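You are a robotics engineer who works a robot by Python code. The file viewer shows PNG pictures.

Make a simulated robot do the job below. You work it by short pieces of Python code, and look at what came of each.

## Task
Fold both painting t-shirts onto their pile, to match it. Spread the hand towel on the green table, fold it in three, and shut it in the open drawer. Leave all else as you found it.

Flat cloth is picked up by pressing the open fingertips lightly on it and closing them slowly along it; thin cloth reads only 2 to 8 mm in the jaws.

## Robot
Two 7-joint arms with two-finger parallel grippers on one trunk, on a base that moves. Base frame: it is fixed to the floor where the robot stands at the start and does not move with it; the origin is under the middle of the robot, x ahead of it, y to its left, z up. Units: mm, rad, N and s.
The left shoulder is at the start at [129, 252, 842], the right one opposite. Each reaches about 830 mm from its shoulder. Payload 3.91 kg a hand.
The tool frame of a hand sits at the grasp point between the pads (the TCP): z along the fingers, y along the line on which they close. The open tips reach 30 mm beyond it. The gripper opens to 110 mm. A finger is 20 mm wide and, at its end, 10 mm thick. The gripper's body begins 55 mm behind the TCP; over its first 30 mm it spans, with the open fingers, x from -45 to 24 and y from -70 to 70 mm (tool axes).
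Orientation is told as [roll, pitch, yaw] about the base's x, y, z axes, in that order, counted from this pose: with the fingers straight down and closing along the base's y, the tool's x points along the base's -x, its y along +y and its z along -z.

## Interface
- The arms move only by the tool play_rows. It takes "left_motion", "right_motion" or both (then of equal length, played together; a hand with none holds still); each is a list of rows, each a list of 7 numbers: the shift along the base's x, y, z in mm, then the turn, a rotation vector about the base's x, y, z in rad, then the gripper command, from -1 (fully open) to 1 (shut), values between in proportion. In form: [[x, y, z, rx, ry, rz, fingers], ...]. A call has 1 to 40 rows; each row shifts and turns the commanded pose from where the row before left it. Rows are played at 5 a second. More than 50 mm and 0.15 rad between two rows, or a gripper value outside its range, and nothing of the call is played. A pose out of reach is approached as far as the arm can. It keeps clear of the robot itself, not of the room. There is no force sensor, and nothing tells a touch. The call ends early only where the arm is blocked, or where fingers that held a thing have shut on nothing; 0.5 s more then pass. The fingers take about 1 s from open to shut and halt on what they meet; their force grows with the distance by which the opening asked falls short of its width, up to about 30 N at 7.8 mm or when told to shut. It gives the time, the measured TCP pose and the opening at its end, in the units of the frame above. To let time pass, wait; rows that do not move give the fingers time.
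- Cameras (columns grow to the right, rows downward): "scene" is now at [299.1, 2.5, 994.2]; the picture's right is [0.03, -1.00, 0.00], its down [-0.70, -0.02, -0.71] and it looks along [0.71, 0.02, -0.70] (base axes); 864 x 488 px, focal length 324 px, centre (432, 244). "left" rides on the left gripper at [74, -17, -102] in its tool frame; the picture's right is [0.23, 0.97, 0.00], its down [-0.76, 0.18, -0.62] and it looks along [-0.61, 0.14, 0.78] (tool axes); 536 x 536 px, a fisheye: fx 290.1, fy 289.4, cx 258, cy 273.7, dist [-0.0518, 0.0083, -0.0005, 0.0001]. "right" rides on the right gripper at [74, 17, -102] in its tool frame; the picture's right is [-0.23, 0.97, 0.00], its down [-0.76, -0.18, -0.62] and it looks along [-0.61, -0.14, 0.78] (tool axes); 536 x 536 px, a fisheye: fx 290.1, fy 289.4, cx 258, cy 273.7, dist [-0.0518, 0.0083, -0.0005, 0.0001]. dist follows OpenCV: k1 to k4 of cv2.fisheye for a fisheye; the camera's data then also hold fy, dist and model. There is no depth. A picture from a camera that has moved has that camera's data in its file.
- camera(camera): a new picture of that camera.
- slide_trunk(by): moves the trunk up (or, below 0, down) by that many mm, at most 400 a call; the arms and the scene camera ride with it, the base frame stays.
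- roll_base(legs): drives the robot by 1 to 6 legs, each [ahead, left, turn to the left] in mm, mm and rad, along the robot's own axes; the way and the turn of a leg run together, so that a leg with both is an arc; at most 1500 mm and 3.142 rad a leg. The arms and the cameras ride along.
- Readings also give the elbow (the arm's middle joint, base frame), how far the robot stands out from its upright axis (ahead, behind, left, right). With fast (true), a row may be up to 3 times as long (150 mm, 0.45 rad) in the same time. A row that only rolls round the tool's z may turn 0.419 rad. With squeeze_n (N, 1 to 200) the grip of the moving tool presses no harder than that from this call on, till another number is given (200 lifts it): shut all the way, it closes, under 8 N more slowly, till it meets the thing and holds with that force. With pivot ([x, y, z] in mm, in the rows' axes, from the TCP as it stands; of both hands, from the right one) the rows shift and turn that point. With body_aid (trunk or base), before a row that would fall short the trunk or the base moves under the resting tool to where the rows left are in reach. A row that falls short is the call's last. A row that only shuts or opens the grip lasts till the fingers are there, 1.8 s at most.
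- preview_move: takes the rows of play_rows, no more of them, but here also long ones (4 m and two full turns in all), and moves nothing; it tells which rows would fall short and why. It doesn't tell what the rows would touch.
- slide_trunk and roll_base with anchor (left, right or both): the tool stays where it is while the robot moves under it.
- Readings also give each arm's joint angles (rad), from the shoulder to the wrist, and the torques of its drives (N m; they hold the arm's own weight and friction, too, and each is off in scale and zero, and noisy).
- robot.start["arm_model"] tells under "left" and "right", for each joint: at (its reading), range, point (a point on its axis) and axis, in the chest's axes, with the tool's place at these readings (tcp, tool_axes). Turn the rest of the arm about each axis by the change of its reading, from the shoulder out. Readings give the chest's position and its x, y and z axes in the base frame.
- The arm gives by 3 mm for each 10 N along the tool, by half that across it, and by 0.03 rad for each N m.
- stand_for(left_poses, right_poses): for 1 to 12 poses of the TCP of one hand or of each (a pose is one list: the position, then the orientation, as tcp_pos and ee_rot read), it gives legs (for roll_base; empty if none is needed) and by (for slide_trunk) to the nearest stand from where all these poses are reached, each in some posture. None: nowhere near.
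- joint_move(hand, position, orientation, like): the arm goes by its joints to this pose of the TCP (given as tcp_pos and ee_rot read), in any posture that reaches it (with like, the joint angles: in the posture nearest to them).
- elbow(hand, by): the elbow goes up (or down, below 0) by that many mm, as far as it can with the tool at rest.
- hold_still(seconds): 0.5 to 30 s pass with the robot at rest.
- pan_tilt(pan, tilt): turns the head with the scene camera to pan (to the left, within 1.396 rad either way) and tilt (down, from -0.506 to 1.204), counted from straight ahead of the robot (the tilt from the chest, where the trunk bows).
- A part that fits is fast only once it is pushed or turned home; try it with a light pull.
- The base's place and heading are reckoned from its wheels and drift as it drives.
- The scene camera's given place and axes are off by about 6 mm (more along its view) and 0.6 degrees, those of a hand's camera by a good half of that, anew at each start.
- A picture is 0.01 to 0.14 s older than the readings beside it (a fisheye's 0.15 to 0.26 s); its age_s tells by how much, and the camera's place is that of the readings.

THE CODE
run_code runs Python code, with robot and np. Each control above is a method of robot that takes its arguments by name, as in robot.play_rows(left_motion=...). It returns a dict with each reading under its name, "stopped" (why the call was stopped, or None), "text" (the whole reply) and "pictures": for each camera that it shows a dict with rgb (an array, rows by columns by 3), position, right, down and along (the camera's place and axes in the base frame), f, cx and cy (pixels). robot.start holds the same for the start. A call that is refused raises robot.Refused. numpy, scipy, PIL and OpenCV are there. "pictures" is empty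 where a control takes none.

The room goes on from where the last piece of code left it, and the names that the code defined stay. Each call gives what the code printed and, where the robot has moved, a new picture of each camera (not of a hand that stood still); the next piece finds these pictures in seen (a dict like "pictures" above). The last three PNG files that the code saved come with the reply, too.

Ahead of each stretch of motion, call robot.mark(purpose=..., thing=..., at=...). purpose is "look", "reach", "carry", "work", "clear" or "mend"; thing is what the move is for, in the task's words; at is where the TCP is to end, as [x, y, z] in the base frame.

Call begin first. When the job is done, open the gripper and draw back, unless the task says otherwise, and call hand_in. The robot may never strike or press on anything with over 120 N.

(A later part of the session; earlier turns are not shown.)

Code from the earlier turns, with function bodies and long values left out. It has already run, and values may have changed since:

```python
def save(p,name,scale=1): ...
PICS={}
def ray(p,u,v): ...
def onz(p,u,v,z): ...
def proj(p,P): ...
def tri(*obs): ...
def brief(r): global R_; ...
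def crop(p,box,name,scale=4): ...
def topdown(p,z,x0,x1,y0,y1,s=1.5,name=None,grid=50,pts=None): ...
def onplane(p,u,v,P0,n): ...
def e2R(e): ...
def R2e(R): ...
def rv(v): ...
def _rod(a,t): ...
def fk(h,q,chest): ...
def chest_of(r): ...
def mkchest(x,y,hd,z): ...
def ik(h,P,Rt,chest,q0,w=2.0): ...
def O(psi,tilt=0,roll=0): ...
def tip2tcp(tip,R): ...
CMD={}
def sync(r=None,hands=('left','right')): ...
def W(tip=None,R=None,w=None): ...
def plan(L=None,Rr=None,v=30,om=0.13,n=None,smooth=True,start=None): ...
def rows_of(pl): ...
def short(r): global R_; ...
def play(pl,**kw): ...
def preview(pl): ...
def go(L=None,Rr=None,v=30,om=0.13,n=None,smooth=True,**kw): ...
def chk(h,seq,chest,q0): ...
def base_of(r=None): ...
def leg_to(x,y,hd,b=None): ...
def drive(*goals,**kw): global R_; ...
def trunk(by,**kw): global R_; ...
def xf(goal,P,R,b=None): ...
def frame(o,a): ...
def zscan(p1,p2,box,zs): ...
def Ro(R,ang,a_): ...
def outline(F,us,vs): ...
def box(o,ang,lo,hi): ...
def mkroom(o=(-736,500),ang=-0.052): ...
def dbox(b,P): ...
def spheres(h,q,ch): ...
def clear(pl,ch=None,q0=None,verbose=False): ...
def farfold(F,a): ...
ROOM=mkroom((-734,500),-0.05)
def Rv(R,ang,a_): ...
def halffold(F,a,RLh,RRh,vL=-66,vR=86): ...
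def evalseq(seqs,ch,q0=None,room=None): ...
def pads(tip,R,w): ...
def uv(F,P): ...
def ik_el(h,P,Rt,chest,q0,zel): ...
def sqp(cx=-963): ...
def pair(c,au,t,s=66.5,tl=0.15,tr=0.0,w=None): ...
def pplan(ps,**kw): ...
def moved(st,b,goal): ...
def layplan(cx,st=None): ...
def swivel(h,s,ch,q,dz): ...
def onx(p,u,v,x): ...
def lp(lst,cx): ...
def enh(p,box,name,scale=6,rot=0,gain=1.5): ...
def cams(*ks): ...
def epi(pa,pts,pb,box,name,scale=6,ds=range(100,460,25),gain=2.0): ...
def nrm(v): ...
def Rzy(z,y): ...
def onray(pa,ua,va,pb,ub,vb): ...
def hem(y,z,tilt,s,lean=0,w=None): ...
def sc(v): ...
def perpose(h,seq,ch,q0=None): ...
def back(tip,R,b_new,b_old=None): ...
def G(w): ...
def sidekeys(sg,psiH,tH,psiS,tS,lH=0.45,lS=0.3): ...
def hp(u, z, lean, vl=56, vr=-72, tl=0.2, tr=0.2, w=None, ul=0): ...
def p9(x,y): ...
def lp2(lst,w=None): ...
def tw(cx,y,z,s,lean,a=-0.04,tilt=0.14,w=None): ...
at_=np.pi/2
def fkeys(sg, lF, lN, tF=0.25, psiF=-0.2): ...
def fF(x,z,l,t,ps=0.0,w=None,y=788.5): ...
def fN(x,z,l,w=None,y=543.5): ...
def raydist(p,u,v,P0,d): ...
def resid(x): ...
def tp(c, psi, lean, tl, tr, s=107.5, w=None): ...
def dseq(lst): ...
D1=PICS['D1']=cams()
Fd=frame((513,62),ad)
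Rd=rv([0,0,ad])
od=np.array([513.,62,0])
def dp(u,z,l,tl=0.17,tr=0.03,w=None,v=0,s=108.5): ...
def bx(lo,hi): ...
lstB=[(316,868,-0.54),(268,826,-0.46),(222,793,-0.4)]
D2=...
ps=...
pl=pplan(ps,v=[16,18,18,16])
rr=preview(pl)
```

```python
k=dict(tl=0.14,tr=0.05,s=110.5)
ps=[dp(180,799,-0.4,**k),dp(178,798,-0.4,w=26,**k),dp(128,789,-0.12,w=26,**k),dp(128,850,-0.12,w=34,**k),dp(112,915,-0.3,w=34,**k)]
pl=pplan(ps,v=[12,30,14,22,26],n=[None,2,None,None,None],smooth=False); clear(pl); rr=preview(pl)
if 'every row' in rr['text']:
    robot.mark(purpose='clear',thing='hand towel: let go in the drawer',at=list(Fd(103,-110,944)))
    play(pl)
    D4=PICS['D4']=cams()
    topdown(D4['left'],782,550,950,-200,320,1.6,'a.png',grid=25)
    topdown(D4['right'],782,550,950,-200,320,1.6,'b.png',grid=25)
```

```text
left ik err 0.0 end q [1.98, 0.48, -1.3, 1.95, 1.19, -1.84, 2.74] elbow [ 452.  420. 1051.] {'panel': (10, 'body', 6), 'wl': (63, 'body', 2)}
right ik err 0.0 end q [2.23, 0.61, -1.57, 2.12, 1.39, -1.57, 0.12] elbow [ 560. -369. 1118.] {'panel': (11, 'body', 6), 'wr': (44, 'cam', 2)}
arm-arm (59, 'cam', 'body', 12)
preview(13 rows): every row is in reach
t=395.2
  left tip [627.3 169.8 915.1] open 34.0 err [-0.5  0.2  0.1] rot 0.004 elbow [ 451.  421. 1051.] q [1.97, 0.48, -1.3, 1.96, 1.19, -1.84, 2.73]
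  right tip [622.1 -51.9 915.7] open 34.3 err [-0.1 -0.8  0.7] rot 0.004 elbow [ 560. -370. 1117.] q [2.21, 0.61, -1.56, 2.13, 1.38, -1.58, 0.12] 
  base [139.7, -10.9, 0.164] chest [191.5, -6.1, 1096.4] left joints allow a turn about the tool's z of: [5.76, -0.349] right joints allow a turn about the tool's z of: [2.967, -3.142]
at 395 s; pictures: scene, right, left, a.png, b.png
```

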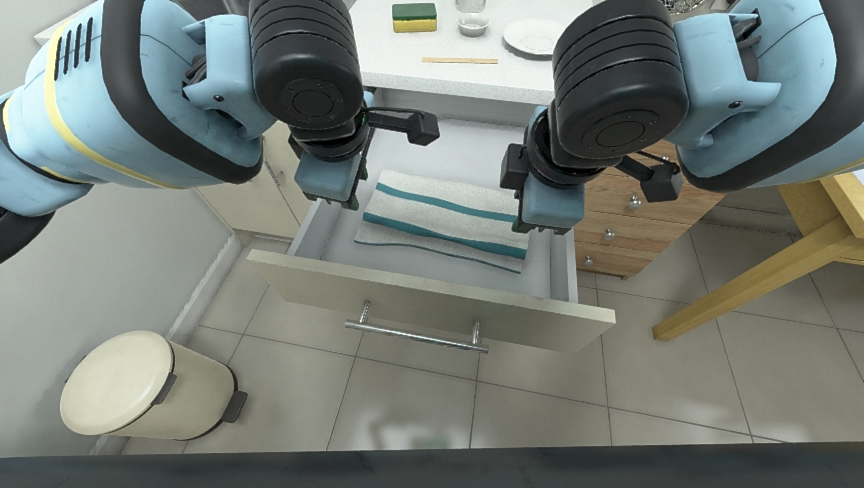

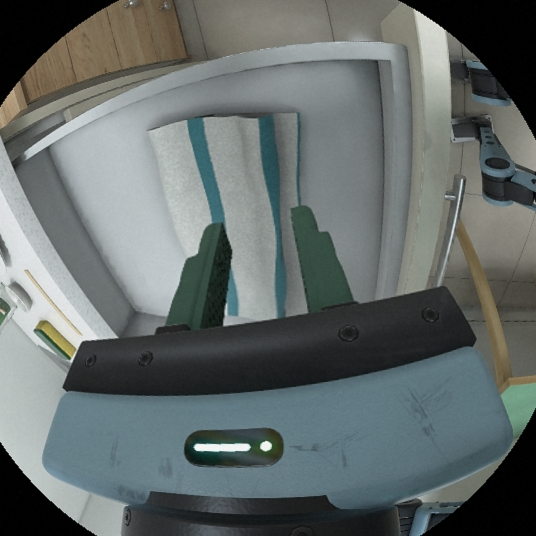

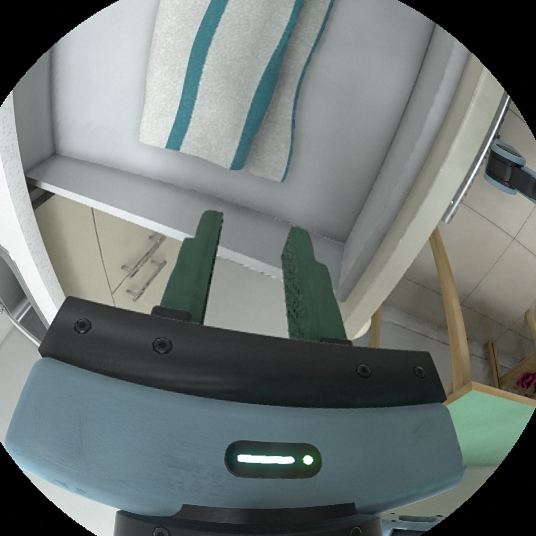

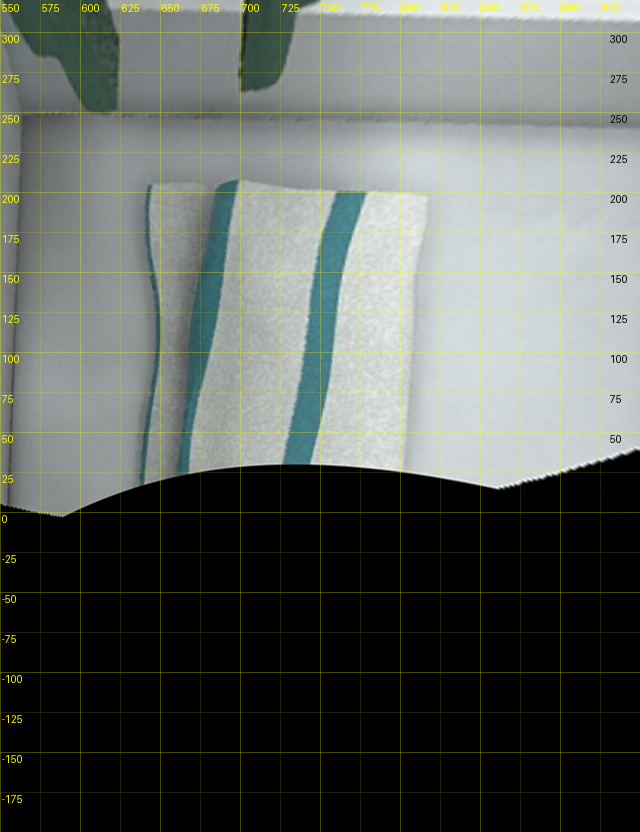

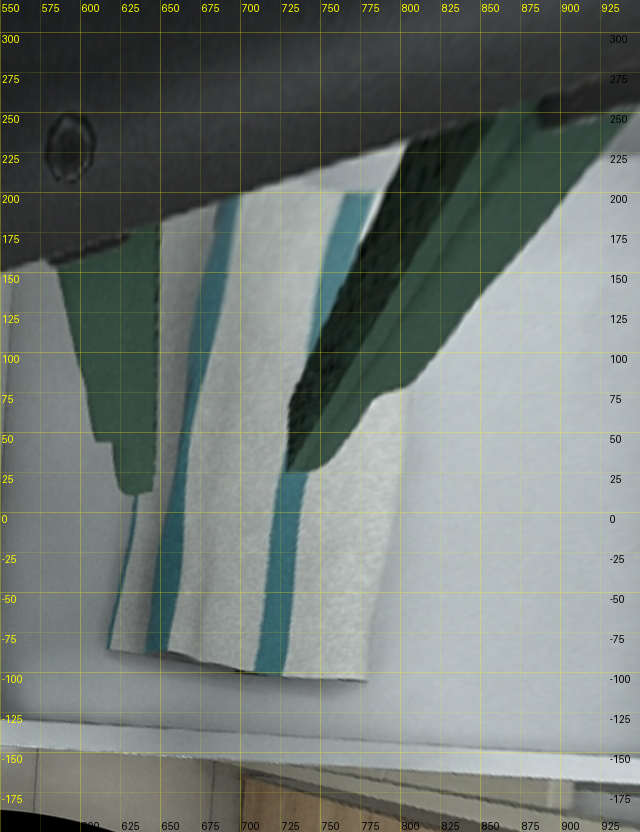

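```python
enh(D4['scene'],(335,155,545,290),'a.png',5,gain=1.1)
enh(D4['left'],(125,0,345,200),'b.png',4,gain=1.1)
enh(D4['right'],(135,95,320,335),'c.png',4,gain=1.1)
```

```text
at 395 s; pictures: a.png, b.png, c.png
```

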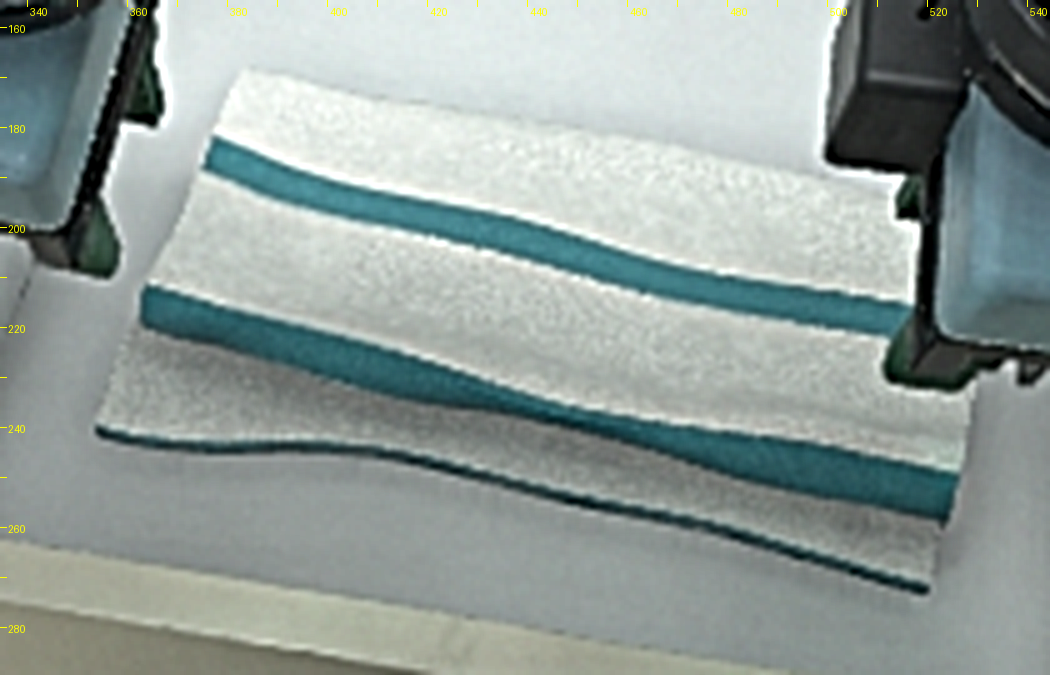

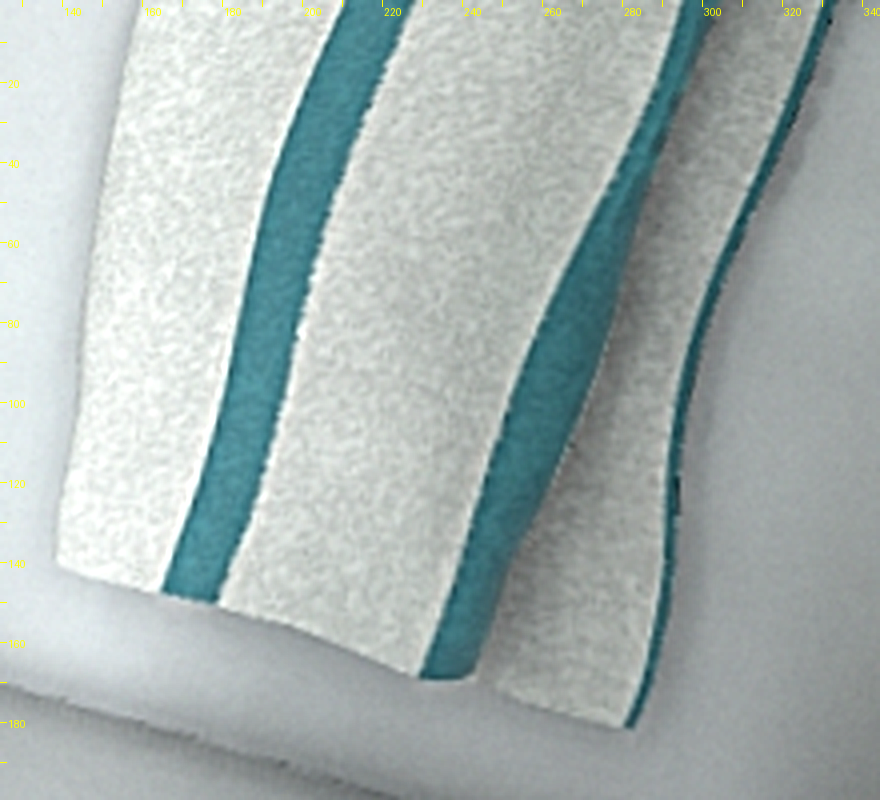

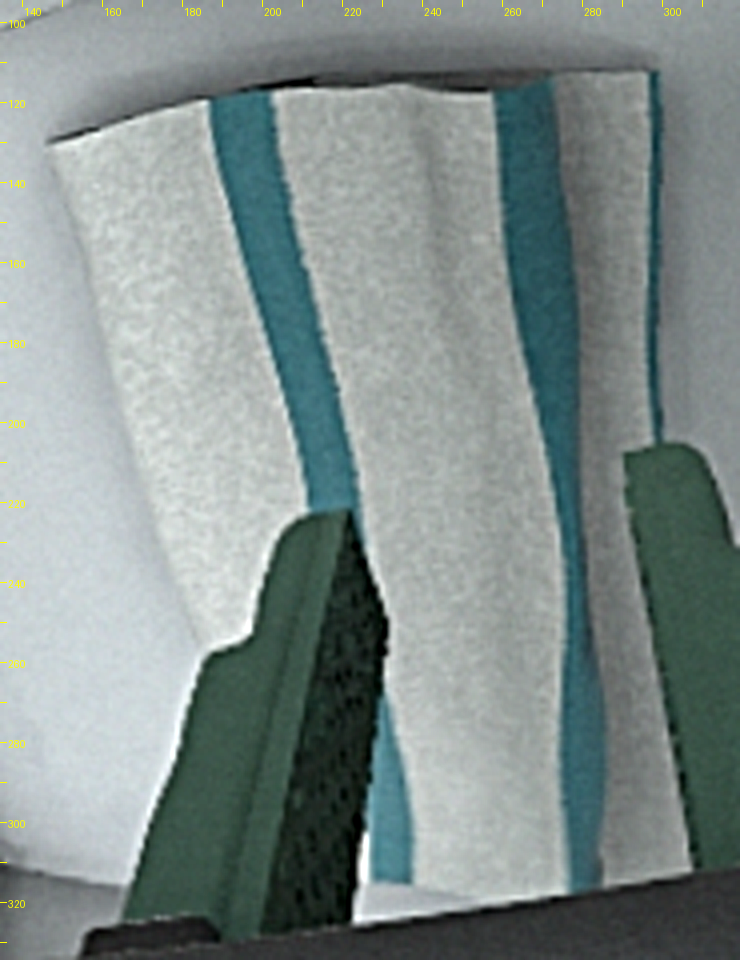

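```python
S,L_,Rr_=D4['scene'],D4['left'],D4['right']
for nm,obs in [('bottom nL',[(S,354,240.5),(L_,283,181)]),('fold1 stripe top L',[(S,363.5,211),(L_,229,169)]),('fold1 L',[(S,362.5,220),(L_,243,169)]),('stripe2 L far',[(S,377.5,181.5),(L_,165,147)]),('stripe2 L near',[(S,375.5,188),(L_,179,150)]),('fold2 L',[(S,383,168),(L_,139,141)]),
  ('bottom nR',[(S,520,273),(Rr_,299,112)]),('fold1 stripe top R',[(S,526.5,249.5),(Rr_,258,117.5)]),('fold1 R',[(S,524,259),(Rr_,272,114)])]:
    print(nm,tri(*obs))
print(onz(Rr_,146,130,778))
topdown(S,778,550,950,-200,320,1.8,'a.png',grid=25)
```

```text
bottom nL (array([645.5, 213.1, 756.5]), [2.962933631460418, 2.9629336314605723])
fold1 stripe top L (array([699.5, 207. , 777.1]), [3.1122231068451582, 3.1122231068451818])
fold1 L (array([688.8, 208.7, 763.7]), [3.588751707113301, 3.588751707113319])
stripe2 L far (array([788.1, 204.6, 765.3]), [2.767537490543572, 2.7675374905433707])
stripe2 L near (array([764.6, 201.8, 771.3]), [2.851038957505408, 2.851038957505296])
fold2 L (array([828.8, 203.2, 764.9]), [2.768870628292023, 2.7688706282921287])
bottom nR (array([618.4, -83.6, 768. ]), [0.6750903234002424, 0.6750903234002935])
fold1 stripe top R (array([650. , -88.6, 792.2]), [0.4891252422876963, 0.48912524228773585])
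fold1 R (array([640.7, -87.6, 778. ]), [1.0876540289236145, 1.0876540289233232])
[ 783.  -105.7  778. ]
at 395 s; pictures: a.png
```

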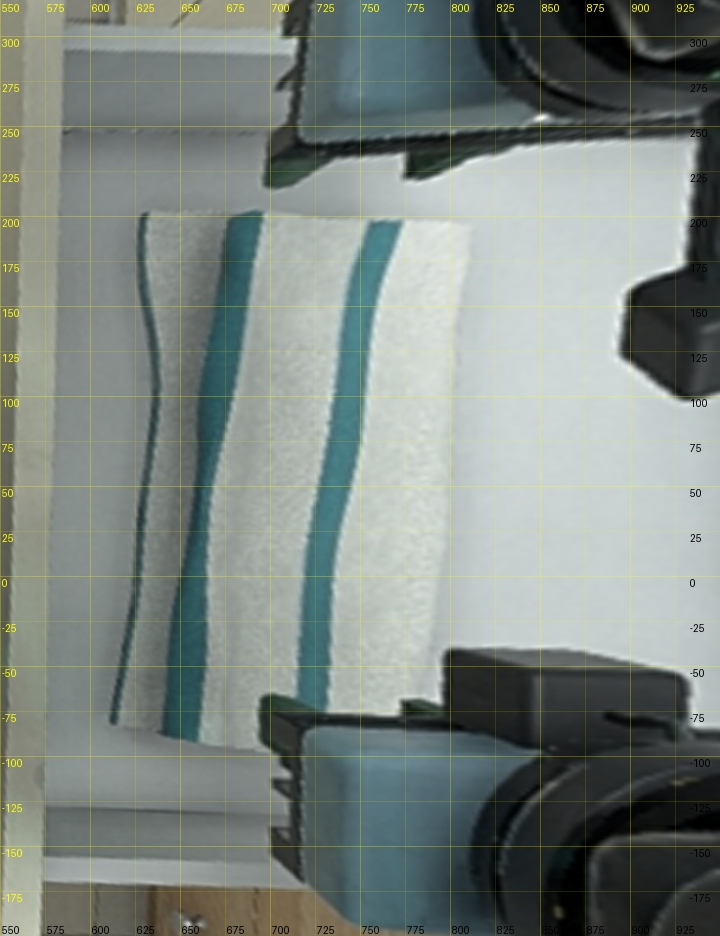

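```python
RLm=Ro(O(at_-0.12,0.05),0.0,at_); RRm=Ro(O(at_-0.12,0.04),0.0,at_)
mL=np.array([679.,165,778]); mR=np.array([657.,-48,778])
pl=plan([W(mL+[-10,1,70],Ro(RLm,-0.1,at_),34),W(mL+[0,0,24],RLm,34)],[W(mR+[-8,0,70],Ro(RRm,-0.1,at_),34),W(mR+[0,0,24],RRm,34)],v=[26,20]); clear(pl); rr=preview(pl)
if 'every row' in rr['text']:
    robot.mark(purpose='mend',thing='hand towel: its layers slipped out of line in the drawer',at=list(mR+[0,0,30]))
    play(pl)
    D5=PICS['D5']=cams()
```

```text
left ik err 0.0 end q [1.83, 0.34, -1.36, 1.44, 1.26, -1.69, 2.35] elbow [ 465.  377. 1005.] {'panel': (63, 'body', 6)}
right ik err 0.0 end q [2.0, 0.55, -1.62, 1.75, 1.46, -1.44, -0.08] elbow [ 566. -351. 1052.] {'panel': (49, 'body', 6), 'wr': (66, 'cam', 6)}
arm-arm (59, 'cam', 'body', 0)
preview(7 rows): every row is in reach
t=397.0
  left tip [678.7 164.4 802.2] open 34.0 err [-0.3 -0.6  0.2] rot 0.001 elbow [ 465.  377. 1005.] q [1.83, 0.34, -1.36, 1.44, 1.26, -1.69, 2.35]
  right tip [656.5 -47.9 802.6] open 34.3 err [-0.5  0.2  0.6] rot 0.003 elbow [ 566. -350. 1052.] q [2.0, 0.55, -1.62, 1.75, 1.46, -1.45, -0.08] 
  base [139.8, -10.9, 0.164] chest [191.5, -6.0, 1096.7] left joints allow a turn about the tool's z of: [5.236, -0.698] right joints allow a turn about the tool's z of: [3.142, -2.793]
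at 397 s; pictures: scene, right, left
```

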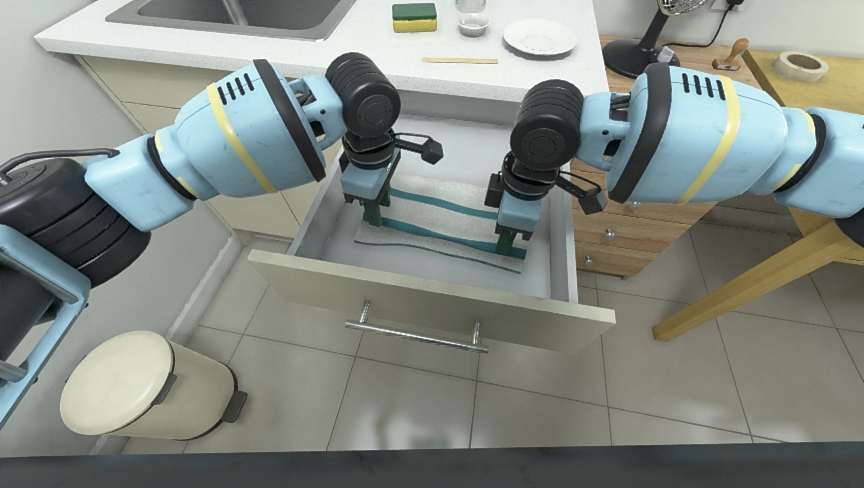

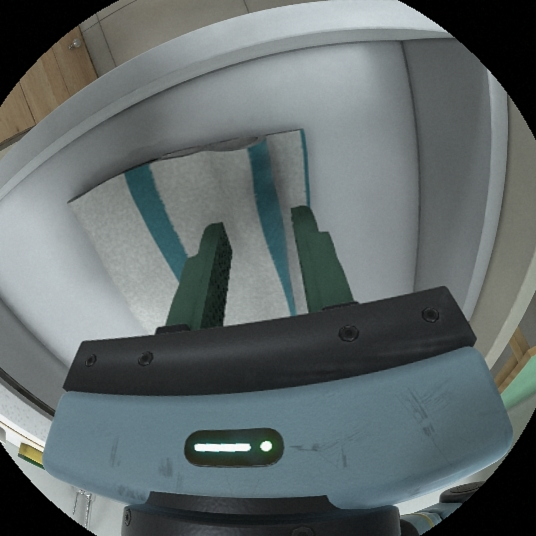

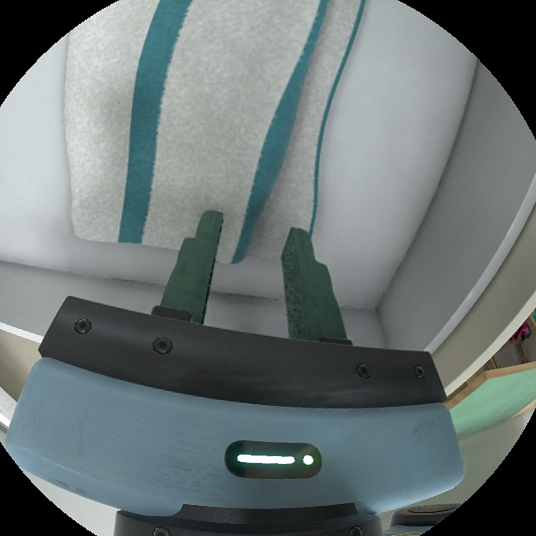

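```python
enh(D5['right'],(55,110,330,300),'a.png',4,gain=1.3)
enh(D5['left'],(60,130,340,290),'b.png',4,gain=1.2)
print('R bottom corner',tri((D4['right'],299,112),(D5['right'],304,129)))
print('R stripe top',tri((D4['right'],258,117.5),(D5['right'],247.5,148)))
print('R stripe2 far',tri((D4['right'],186,119),(D5['right'],125,171)))
print('R fold2',tri((D4['right'],146,130),(D5['right'],68,203)))
print('L stripe top',tri((D4['left'],229,169),(D5['left'],229.5,262)))
print('L stripe2 far',tri((D4['left'],165,147),(D5['left'],118.5,241)))
print('L stripe2 near',tri((D4['left'],179,150),(D5['left'],141,243)))
print('L floor FL',tri((D4['left'],343,243),(D5['left'],377,309)))
```

```text
R bottom corner (array([617.1, -85.2, 776.4]), [0.551769709573394, 0.5517697095733588])
R stripe top (array([646.8, -90.7, 801.9]), [0.6570046941443537, 0.6570046941443674])
R stripe2 far (array([ 659.6, -115.9,  885.1]), [1.6984427657933545, 1.6984427657934424])
R fold2 (array([843.3, -97.3, 706.3]), [1.2710081639302129, 1.2710081639302284])
L stripe top (array([695.5, 203.5, 785.8]), [2.598546076738912, 2.5985460767387414])
L stripe2 far (array([777.5, 199.4, 778.1]), [3.1251447916572985, 3.125144791657604])
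L stripe2 near (array([759. , 199.5, 778.3]), [2.769753534969209, 2.769753534969481])
L floor FL (array([561.8, 257.2, 766.6]), [2.185314202119985, 2.185314202119905])
at 397 s; pictures: a.png, b.png
```

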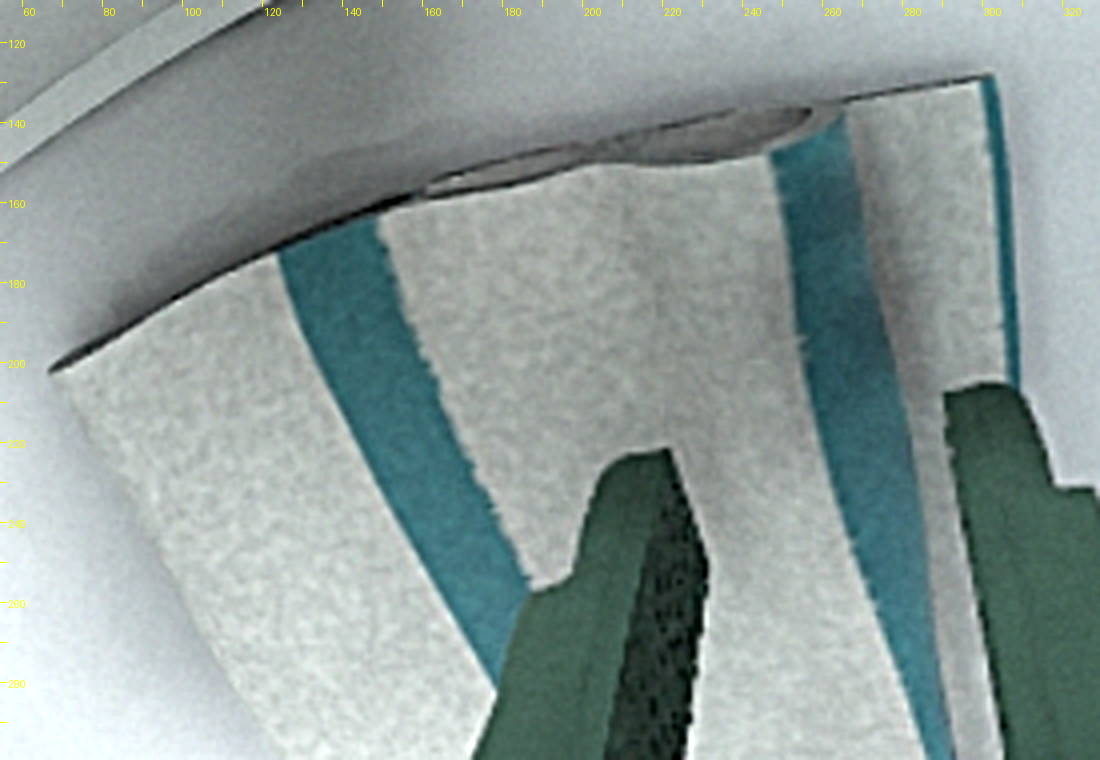

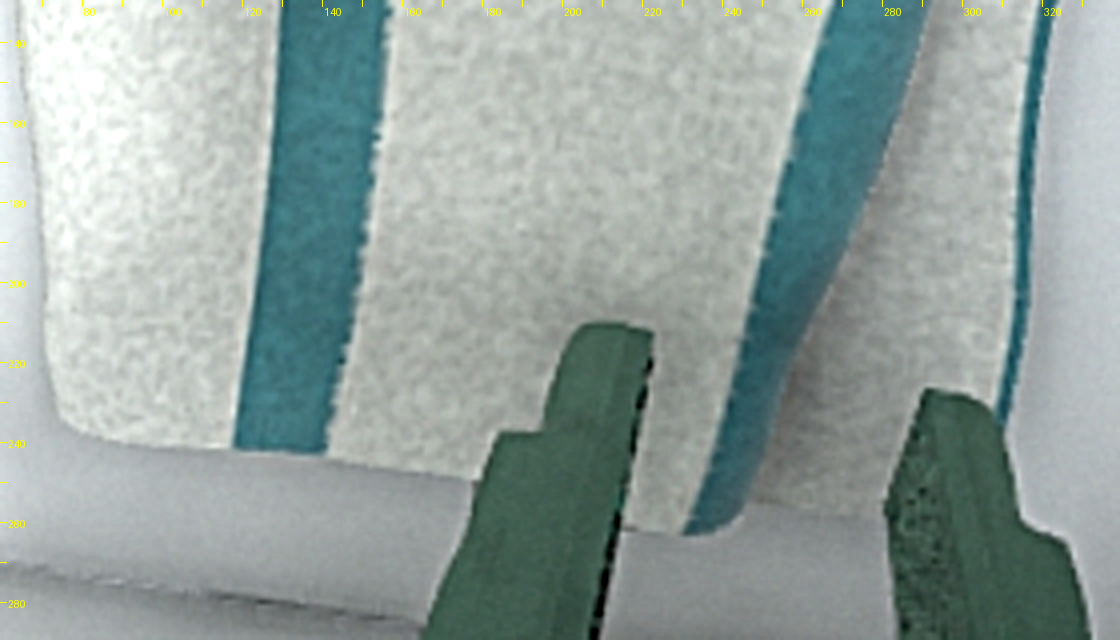

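```python
mL=np.array([686.,165,777]); mR=np.array([656.,-48,779])
topdown(D5['left'],779,600,760,80,230,4,'a.png',grid=20,pts=pads(mL,RLm,34))
topdown(D5['right'],783,590,750,-110,40,4,'b.png',grid=20,pts=pads(mR,RRm,34))
```

```text
at 397 s; pictures: a.png, b.png
```

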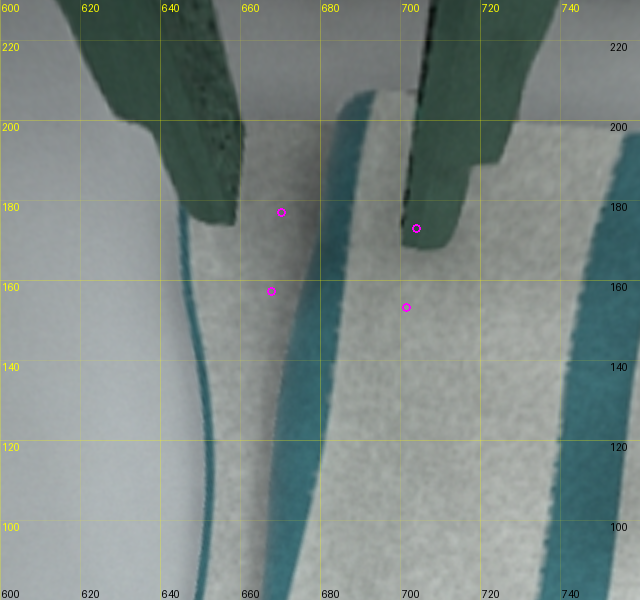

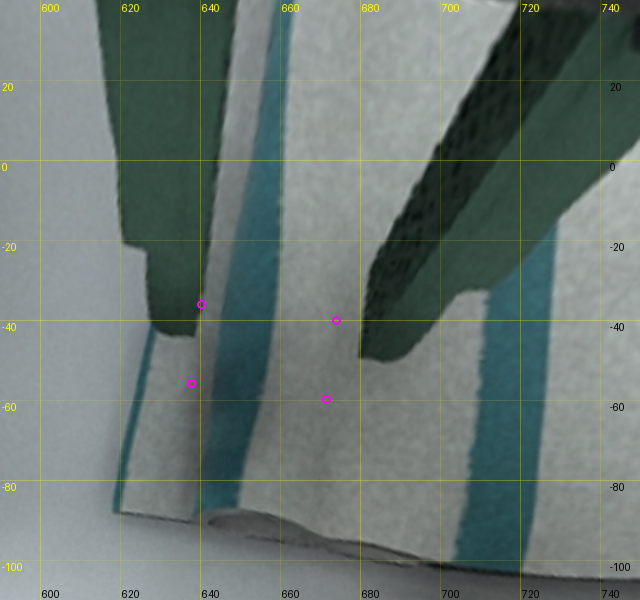

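```python
mL=np.array([688.,165,776.5]); mR=np.array([655.,-48,778])
robot.mark(purpose='mend',thing='hand towel: pinch its upper fold',at=list(mR+[0,0,30]))
go([W(mL+[0,0,12],RLm,34),W(mL,RLm,34)],[W(mR+[0,0,12],RRm,34),W(mR,RRm,34)],v=[14,7])
eL=R_['left_tcp_pos'][2]-CMD['left']['p'][2]; eR=R_['right_tcp_pos'][2]-CMD['right']['p'][2]; print(eL,eR)
D6=PICS['D6']=cams()
```

```text
t=398.2
  left tip [687.7 165.1 776.5] open 34.0 err [-0.3  0.1  0. ] rot 0.002 elbow [465. 369. 994.] q [1.8, 0.31, -1.37, 1.37, 1.23, -1.64, 2.31]
  right tip [654.6 -48.4 778.4] open 34.3 err [-0.5 -0.3  0.4] rot 0.004 elbow [ 565. -349. 1039.] q [1.96, 0.54, -1.64, 1.75, 1.42, -1.42, -0.07] 
  base [139.7, -10.9, 0.164] chest [191.4, -6.0, 1096.7] left joints allow a turn about the tool's z of: [5.236, -0.698] right joints allow a turn about the tool's z of: [3.142, -2.967]
0.03749218815096356 0.4239968001705847
at 398 s; pictures: scene, right, left
```

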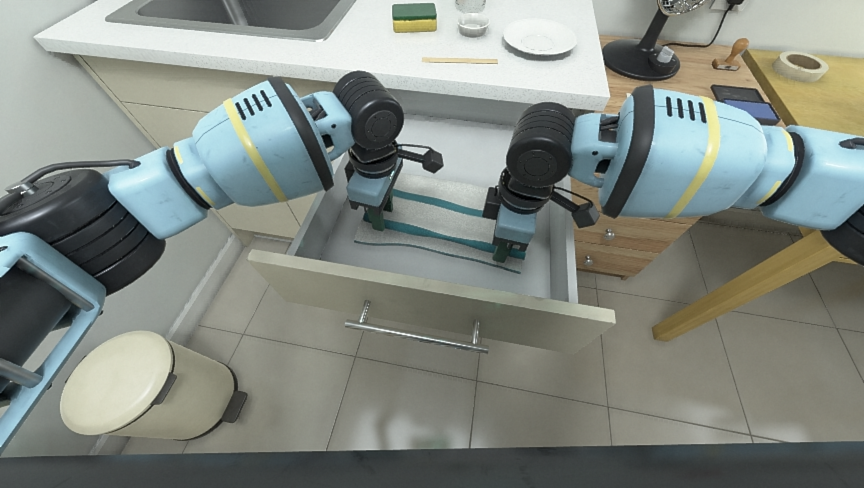

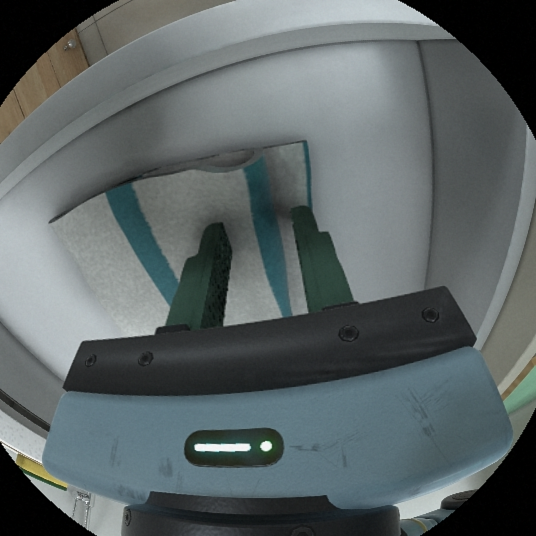

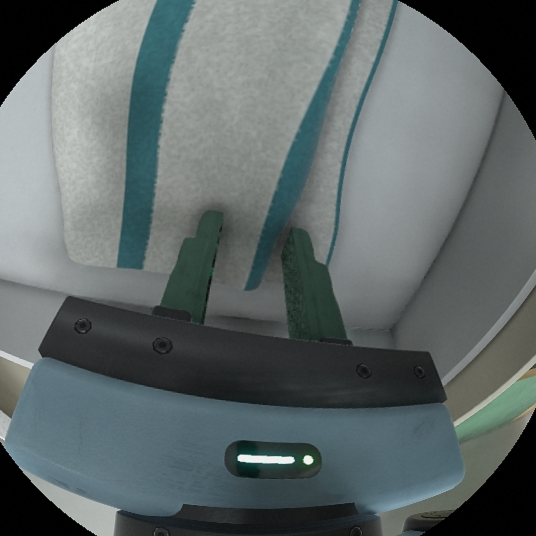

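```python
dz=np.array([0,0,-1.5])
r=go([W(mL+dz,RLm,16),W(mL+dz,RLm,0),W()],[W(mR+dz,RRm,16),W(mR+dz,RRm,0),W()],n=[4,1,1],smooth=False)
D6=PICS['D6']=cams()
```

```text
t=405.6
  left tip [687.6 165.1 775.3] open 5.9 err [-0.4  0.1  0.3] rot 0.003 elbow [465. 369. 993.] q [1.8, 0.31, -1.37, 1.37, 1.23, -1.64, 2.31]
  right tip [654.7 -48.4 777.1] open 6.3 err [-0.5 -0.3  0.6] rot 0.006 elbow [ 565. -349. 1039.] q [1.96, 0.54, -1.64, 1.75, 1.41, -1.41, -0.07] 
  base [139.7, -10.9, 0.164] chest [191.4, -6.1, 1096.7] left joints allow a turn about the tool's z of: [5.236, -0.698] right joints allow a turn about the tool's z of: [3.142, -2.793]
at 406 s; pictures: scene, right, left
```

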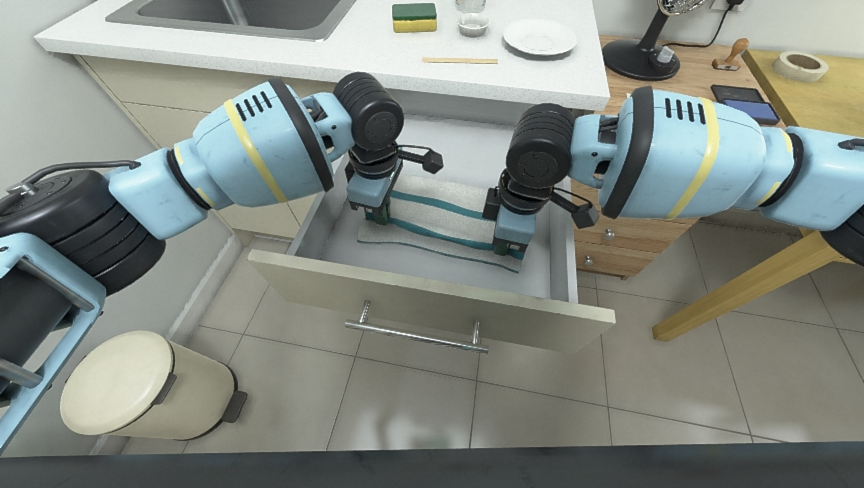

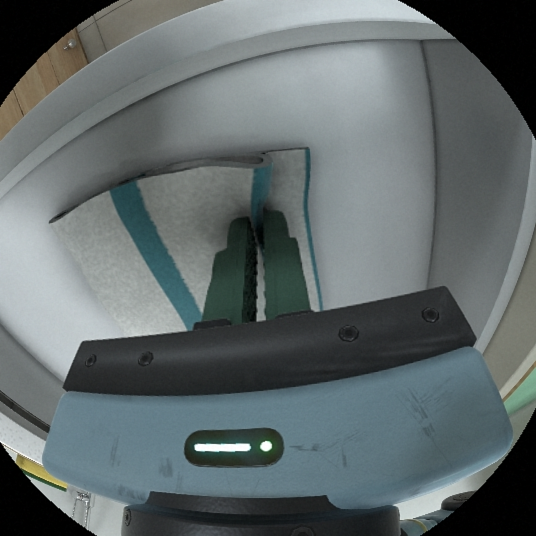

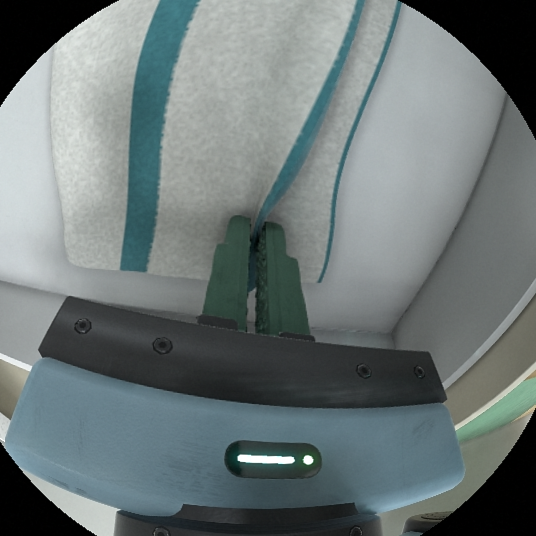

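```python
robot.mark(purpose='mend',thing='hand towel: draw its layers flush',at=list(mR+[-18,0,38]))
r=go([W(mL+[-8,1,16],RLm),W(mL+[-22,2.5,16],RLm),W(mL+[-29,3,9],RLm)],[W(mR+[-5,0.5,16],RRm),W(mR+[-14,1.5,16],RRm),W(mR+[-18,2,9],RRm)],v=9)
D7=PICS['D7']=cams()
topdown(D7['scene'],776,550,950,-200,320,1.8,'a.png',grid=25)
topdown(D7['left'],776,600,850,20,230,3,'b.png',grid=20)
topdown(D7['right'],779,590,840,-130,80,3,'c.png',grid=20)
```

```text
t=407.3
  left tip [658.9 167.4 785.4] open 4.0 err [-0.2 -0.6 -0.1] rot 0.005 elbow [456. 391. 995.] q [1.81, 0.38, -1.38, 1.54, 1.25, -1.67, 2.41]
  right tip [636.7 -45.5 787.4] open 4.0 err [-0.5  0.6  0.4] rot 0.006 elbow [ 565. -352. 1045.] q [1.98, 0.55, -1.65, 1.82, 1.43, -1.42, -0.01] 
  base [139.7, -10.9, 0.164] chest [191.8, -5.9, 1095.1] left joints allow a turn about the tool's z of: [5.411, -0.698] right joints allow a turn about the tool's z of: [2.967, -2.967]
at 407 s; pictures: scene, right, left, a.png, b.png, c.png
```

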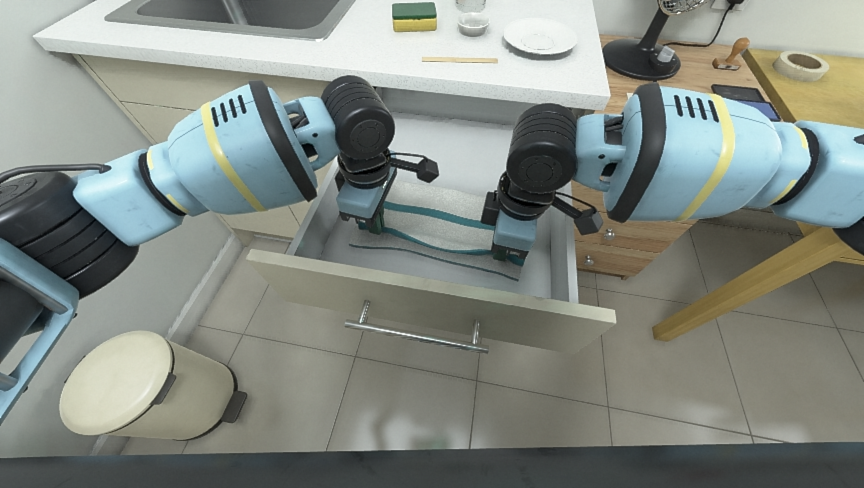

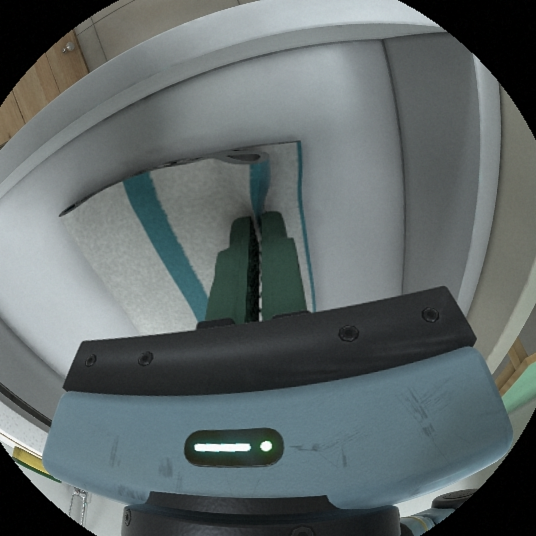

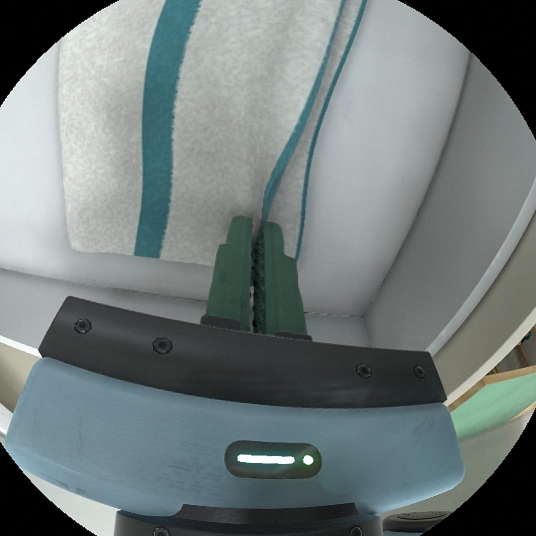

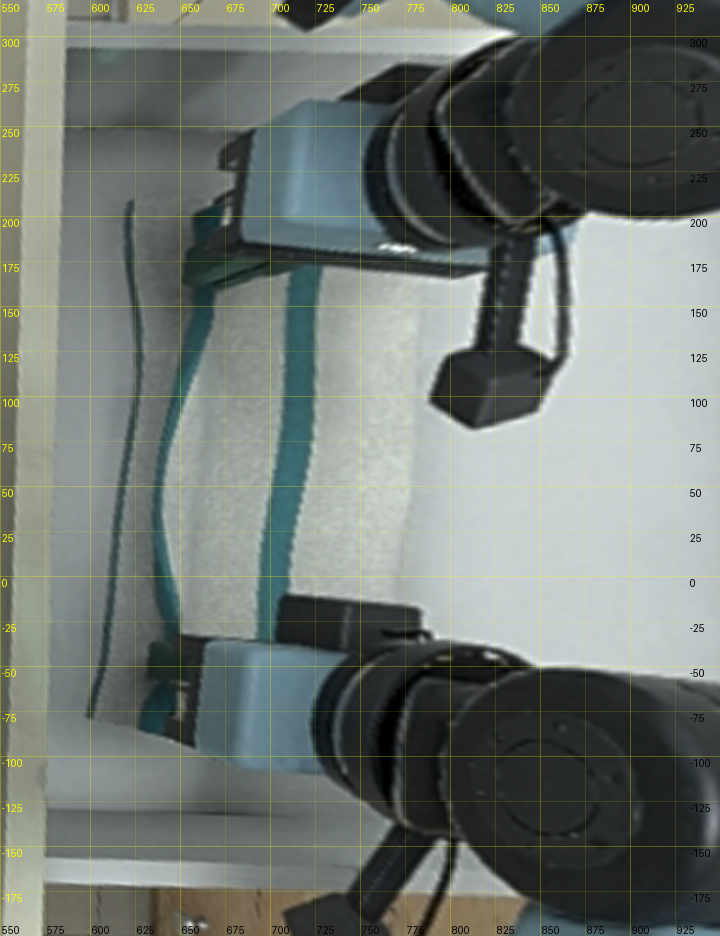

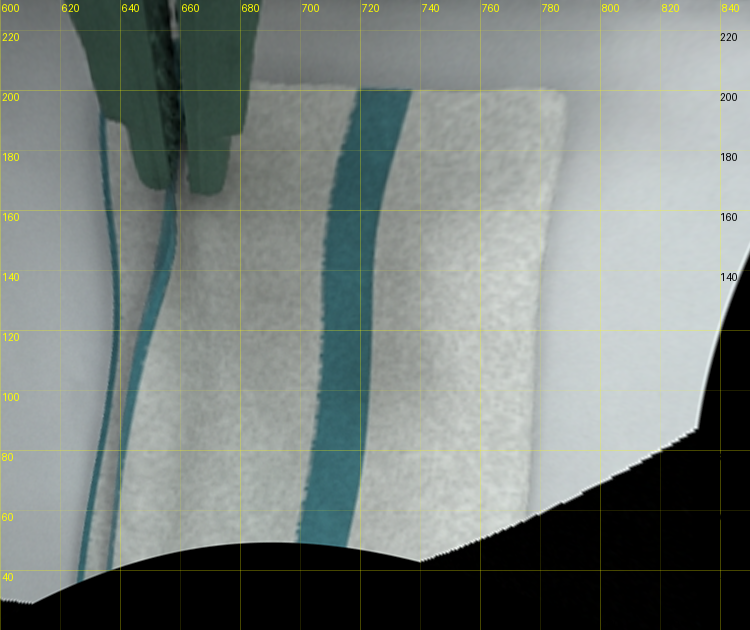

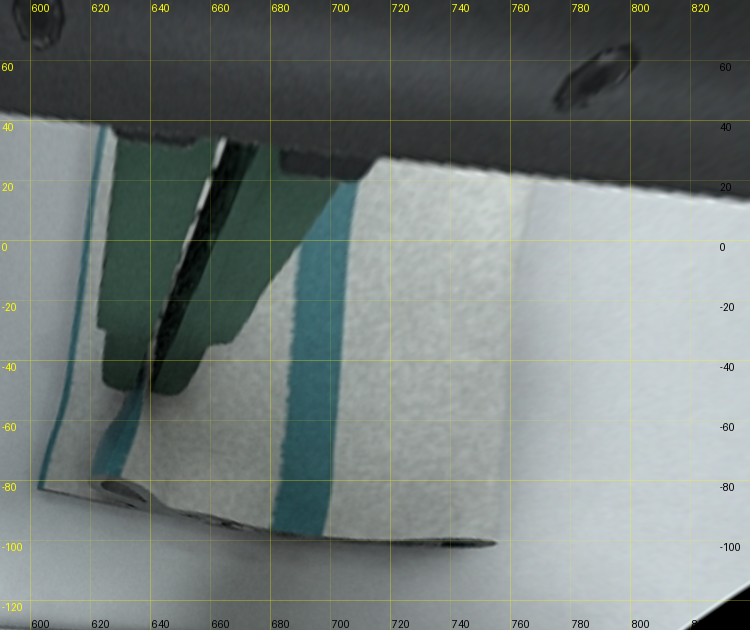

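```python
pL=mL+[-29,3,9]; pR=mR+[-18,2,9]
robot.mark(purpose='clear',thing='hand towel: let go in the drawer',at=[606,-46,950])
pl=plan([W(pL+[-2,0,0],RLm,22),W(pL+[-20,0,2],RLm,22),W(pL+[-22,0,60],RLm,30),W(pL+[-30,0,135],Ro(RLm,-0.3,at_),34)],[W(pR+[-2,0,0],RRm,22),W(pR+[-16,0,3],RRm,22),W(pR+[-16,0,60],RRm,30),W(pR+[-22,0,133],Ro(RRm,-0.3,at_),34)],v=[30,10,22,26],n=[2,None,None,None],smooth=False)
clear(pl); rr=preview(pl)
if 'every row' in rr['text']:
    play(pl)
    D8=PICS['D8']=cams()
    topdown(D8['scene'],776,550,950,-200,320,1.8,'a.png',grid=25)
    topdown(D8['left'],777,570,850,20,230,3,'b.png',grid=20)
    topdown(D8['right'],779,570,840,-130,210,2.4,'c.png',grid=20)
```

```text
left ik err 0.0 end q [1.96, 0.51, -1.26, 1.96, 1.23, -1.78, 2.65] elbow [ 445.  431. 1050.] {'panel': (21, 'body', 3), 'wl': (60, 'body', 1)}
right ik err 0.0 end q [2.23, 0.59, -1.55, 2.14, 1.39, -1.59, 0.25] elbow [ 562. -363. 1120.] {'panel': (13, 'body', 3), 'wr': (51, 'cam', 0)}
arm-arm (63, 'cam', 'body', 9)
preview(10 rows): every row is in reach
t=410.4
  left tip [627.5 167.3 920.7] open 33.0 err [-1.5 -0.7  0.2] rot 0.003 elbow [ 444.  431. 1051.] q [1.96, 0.51, -1.26, 1.97, 1.23, -1.78, 2.65]
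  right tip [615.5 -46.5 920.3] open 33.0 err [ 0.5 -0.4  0.3] rot 0.003 elbow [ 562. -363. 1122.] q [2.23, 0.59, -1.56, 2.13, 1.39, -1.59, 0.25] 
  base [139.8, -10.9, 0.164] chest [191.7, -5.9, 1095.9] left joints allow a turn about the tool's z of: [5.76, -0.349] right joints allow a turn about the tool's z of: [2.793, -3.142]
at 410 s; pictures: scene, right, left, a.png, b.png, c.png
```

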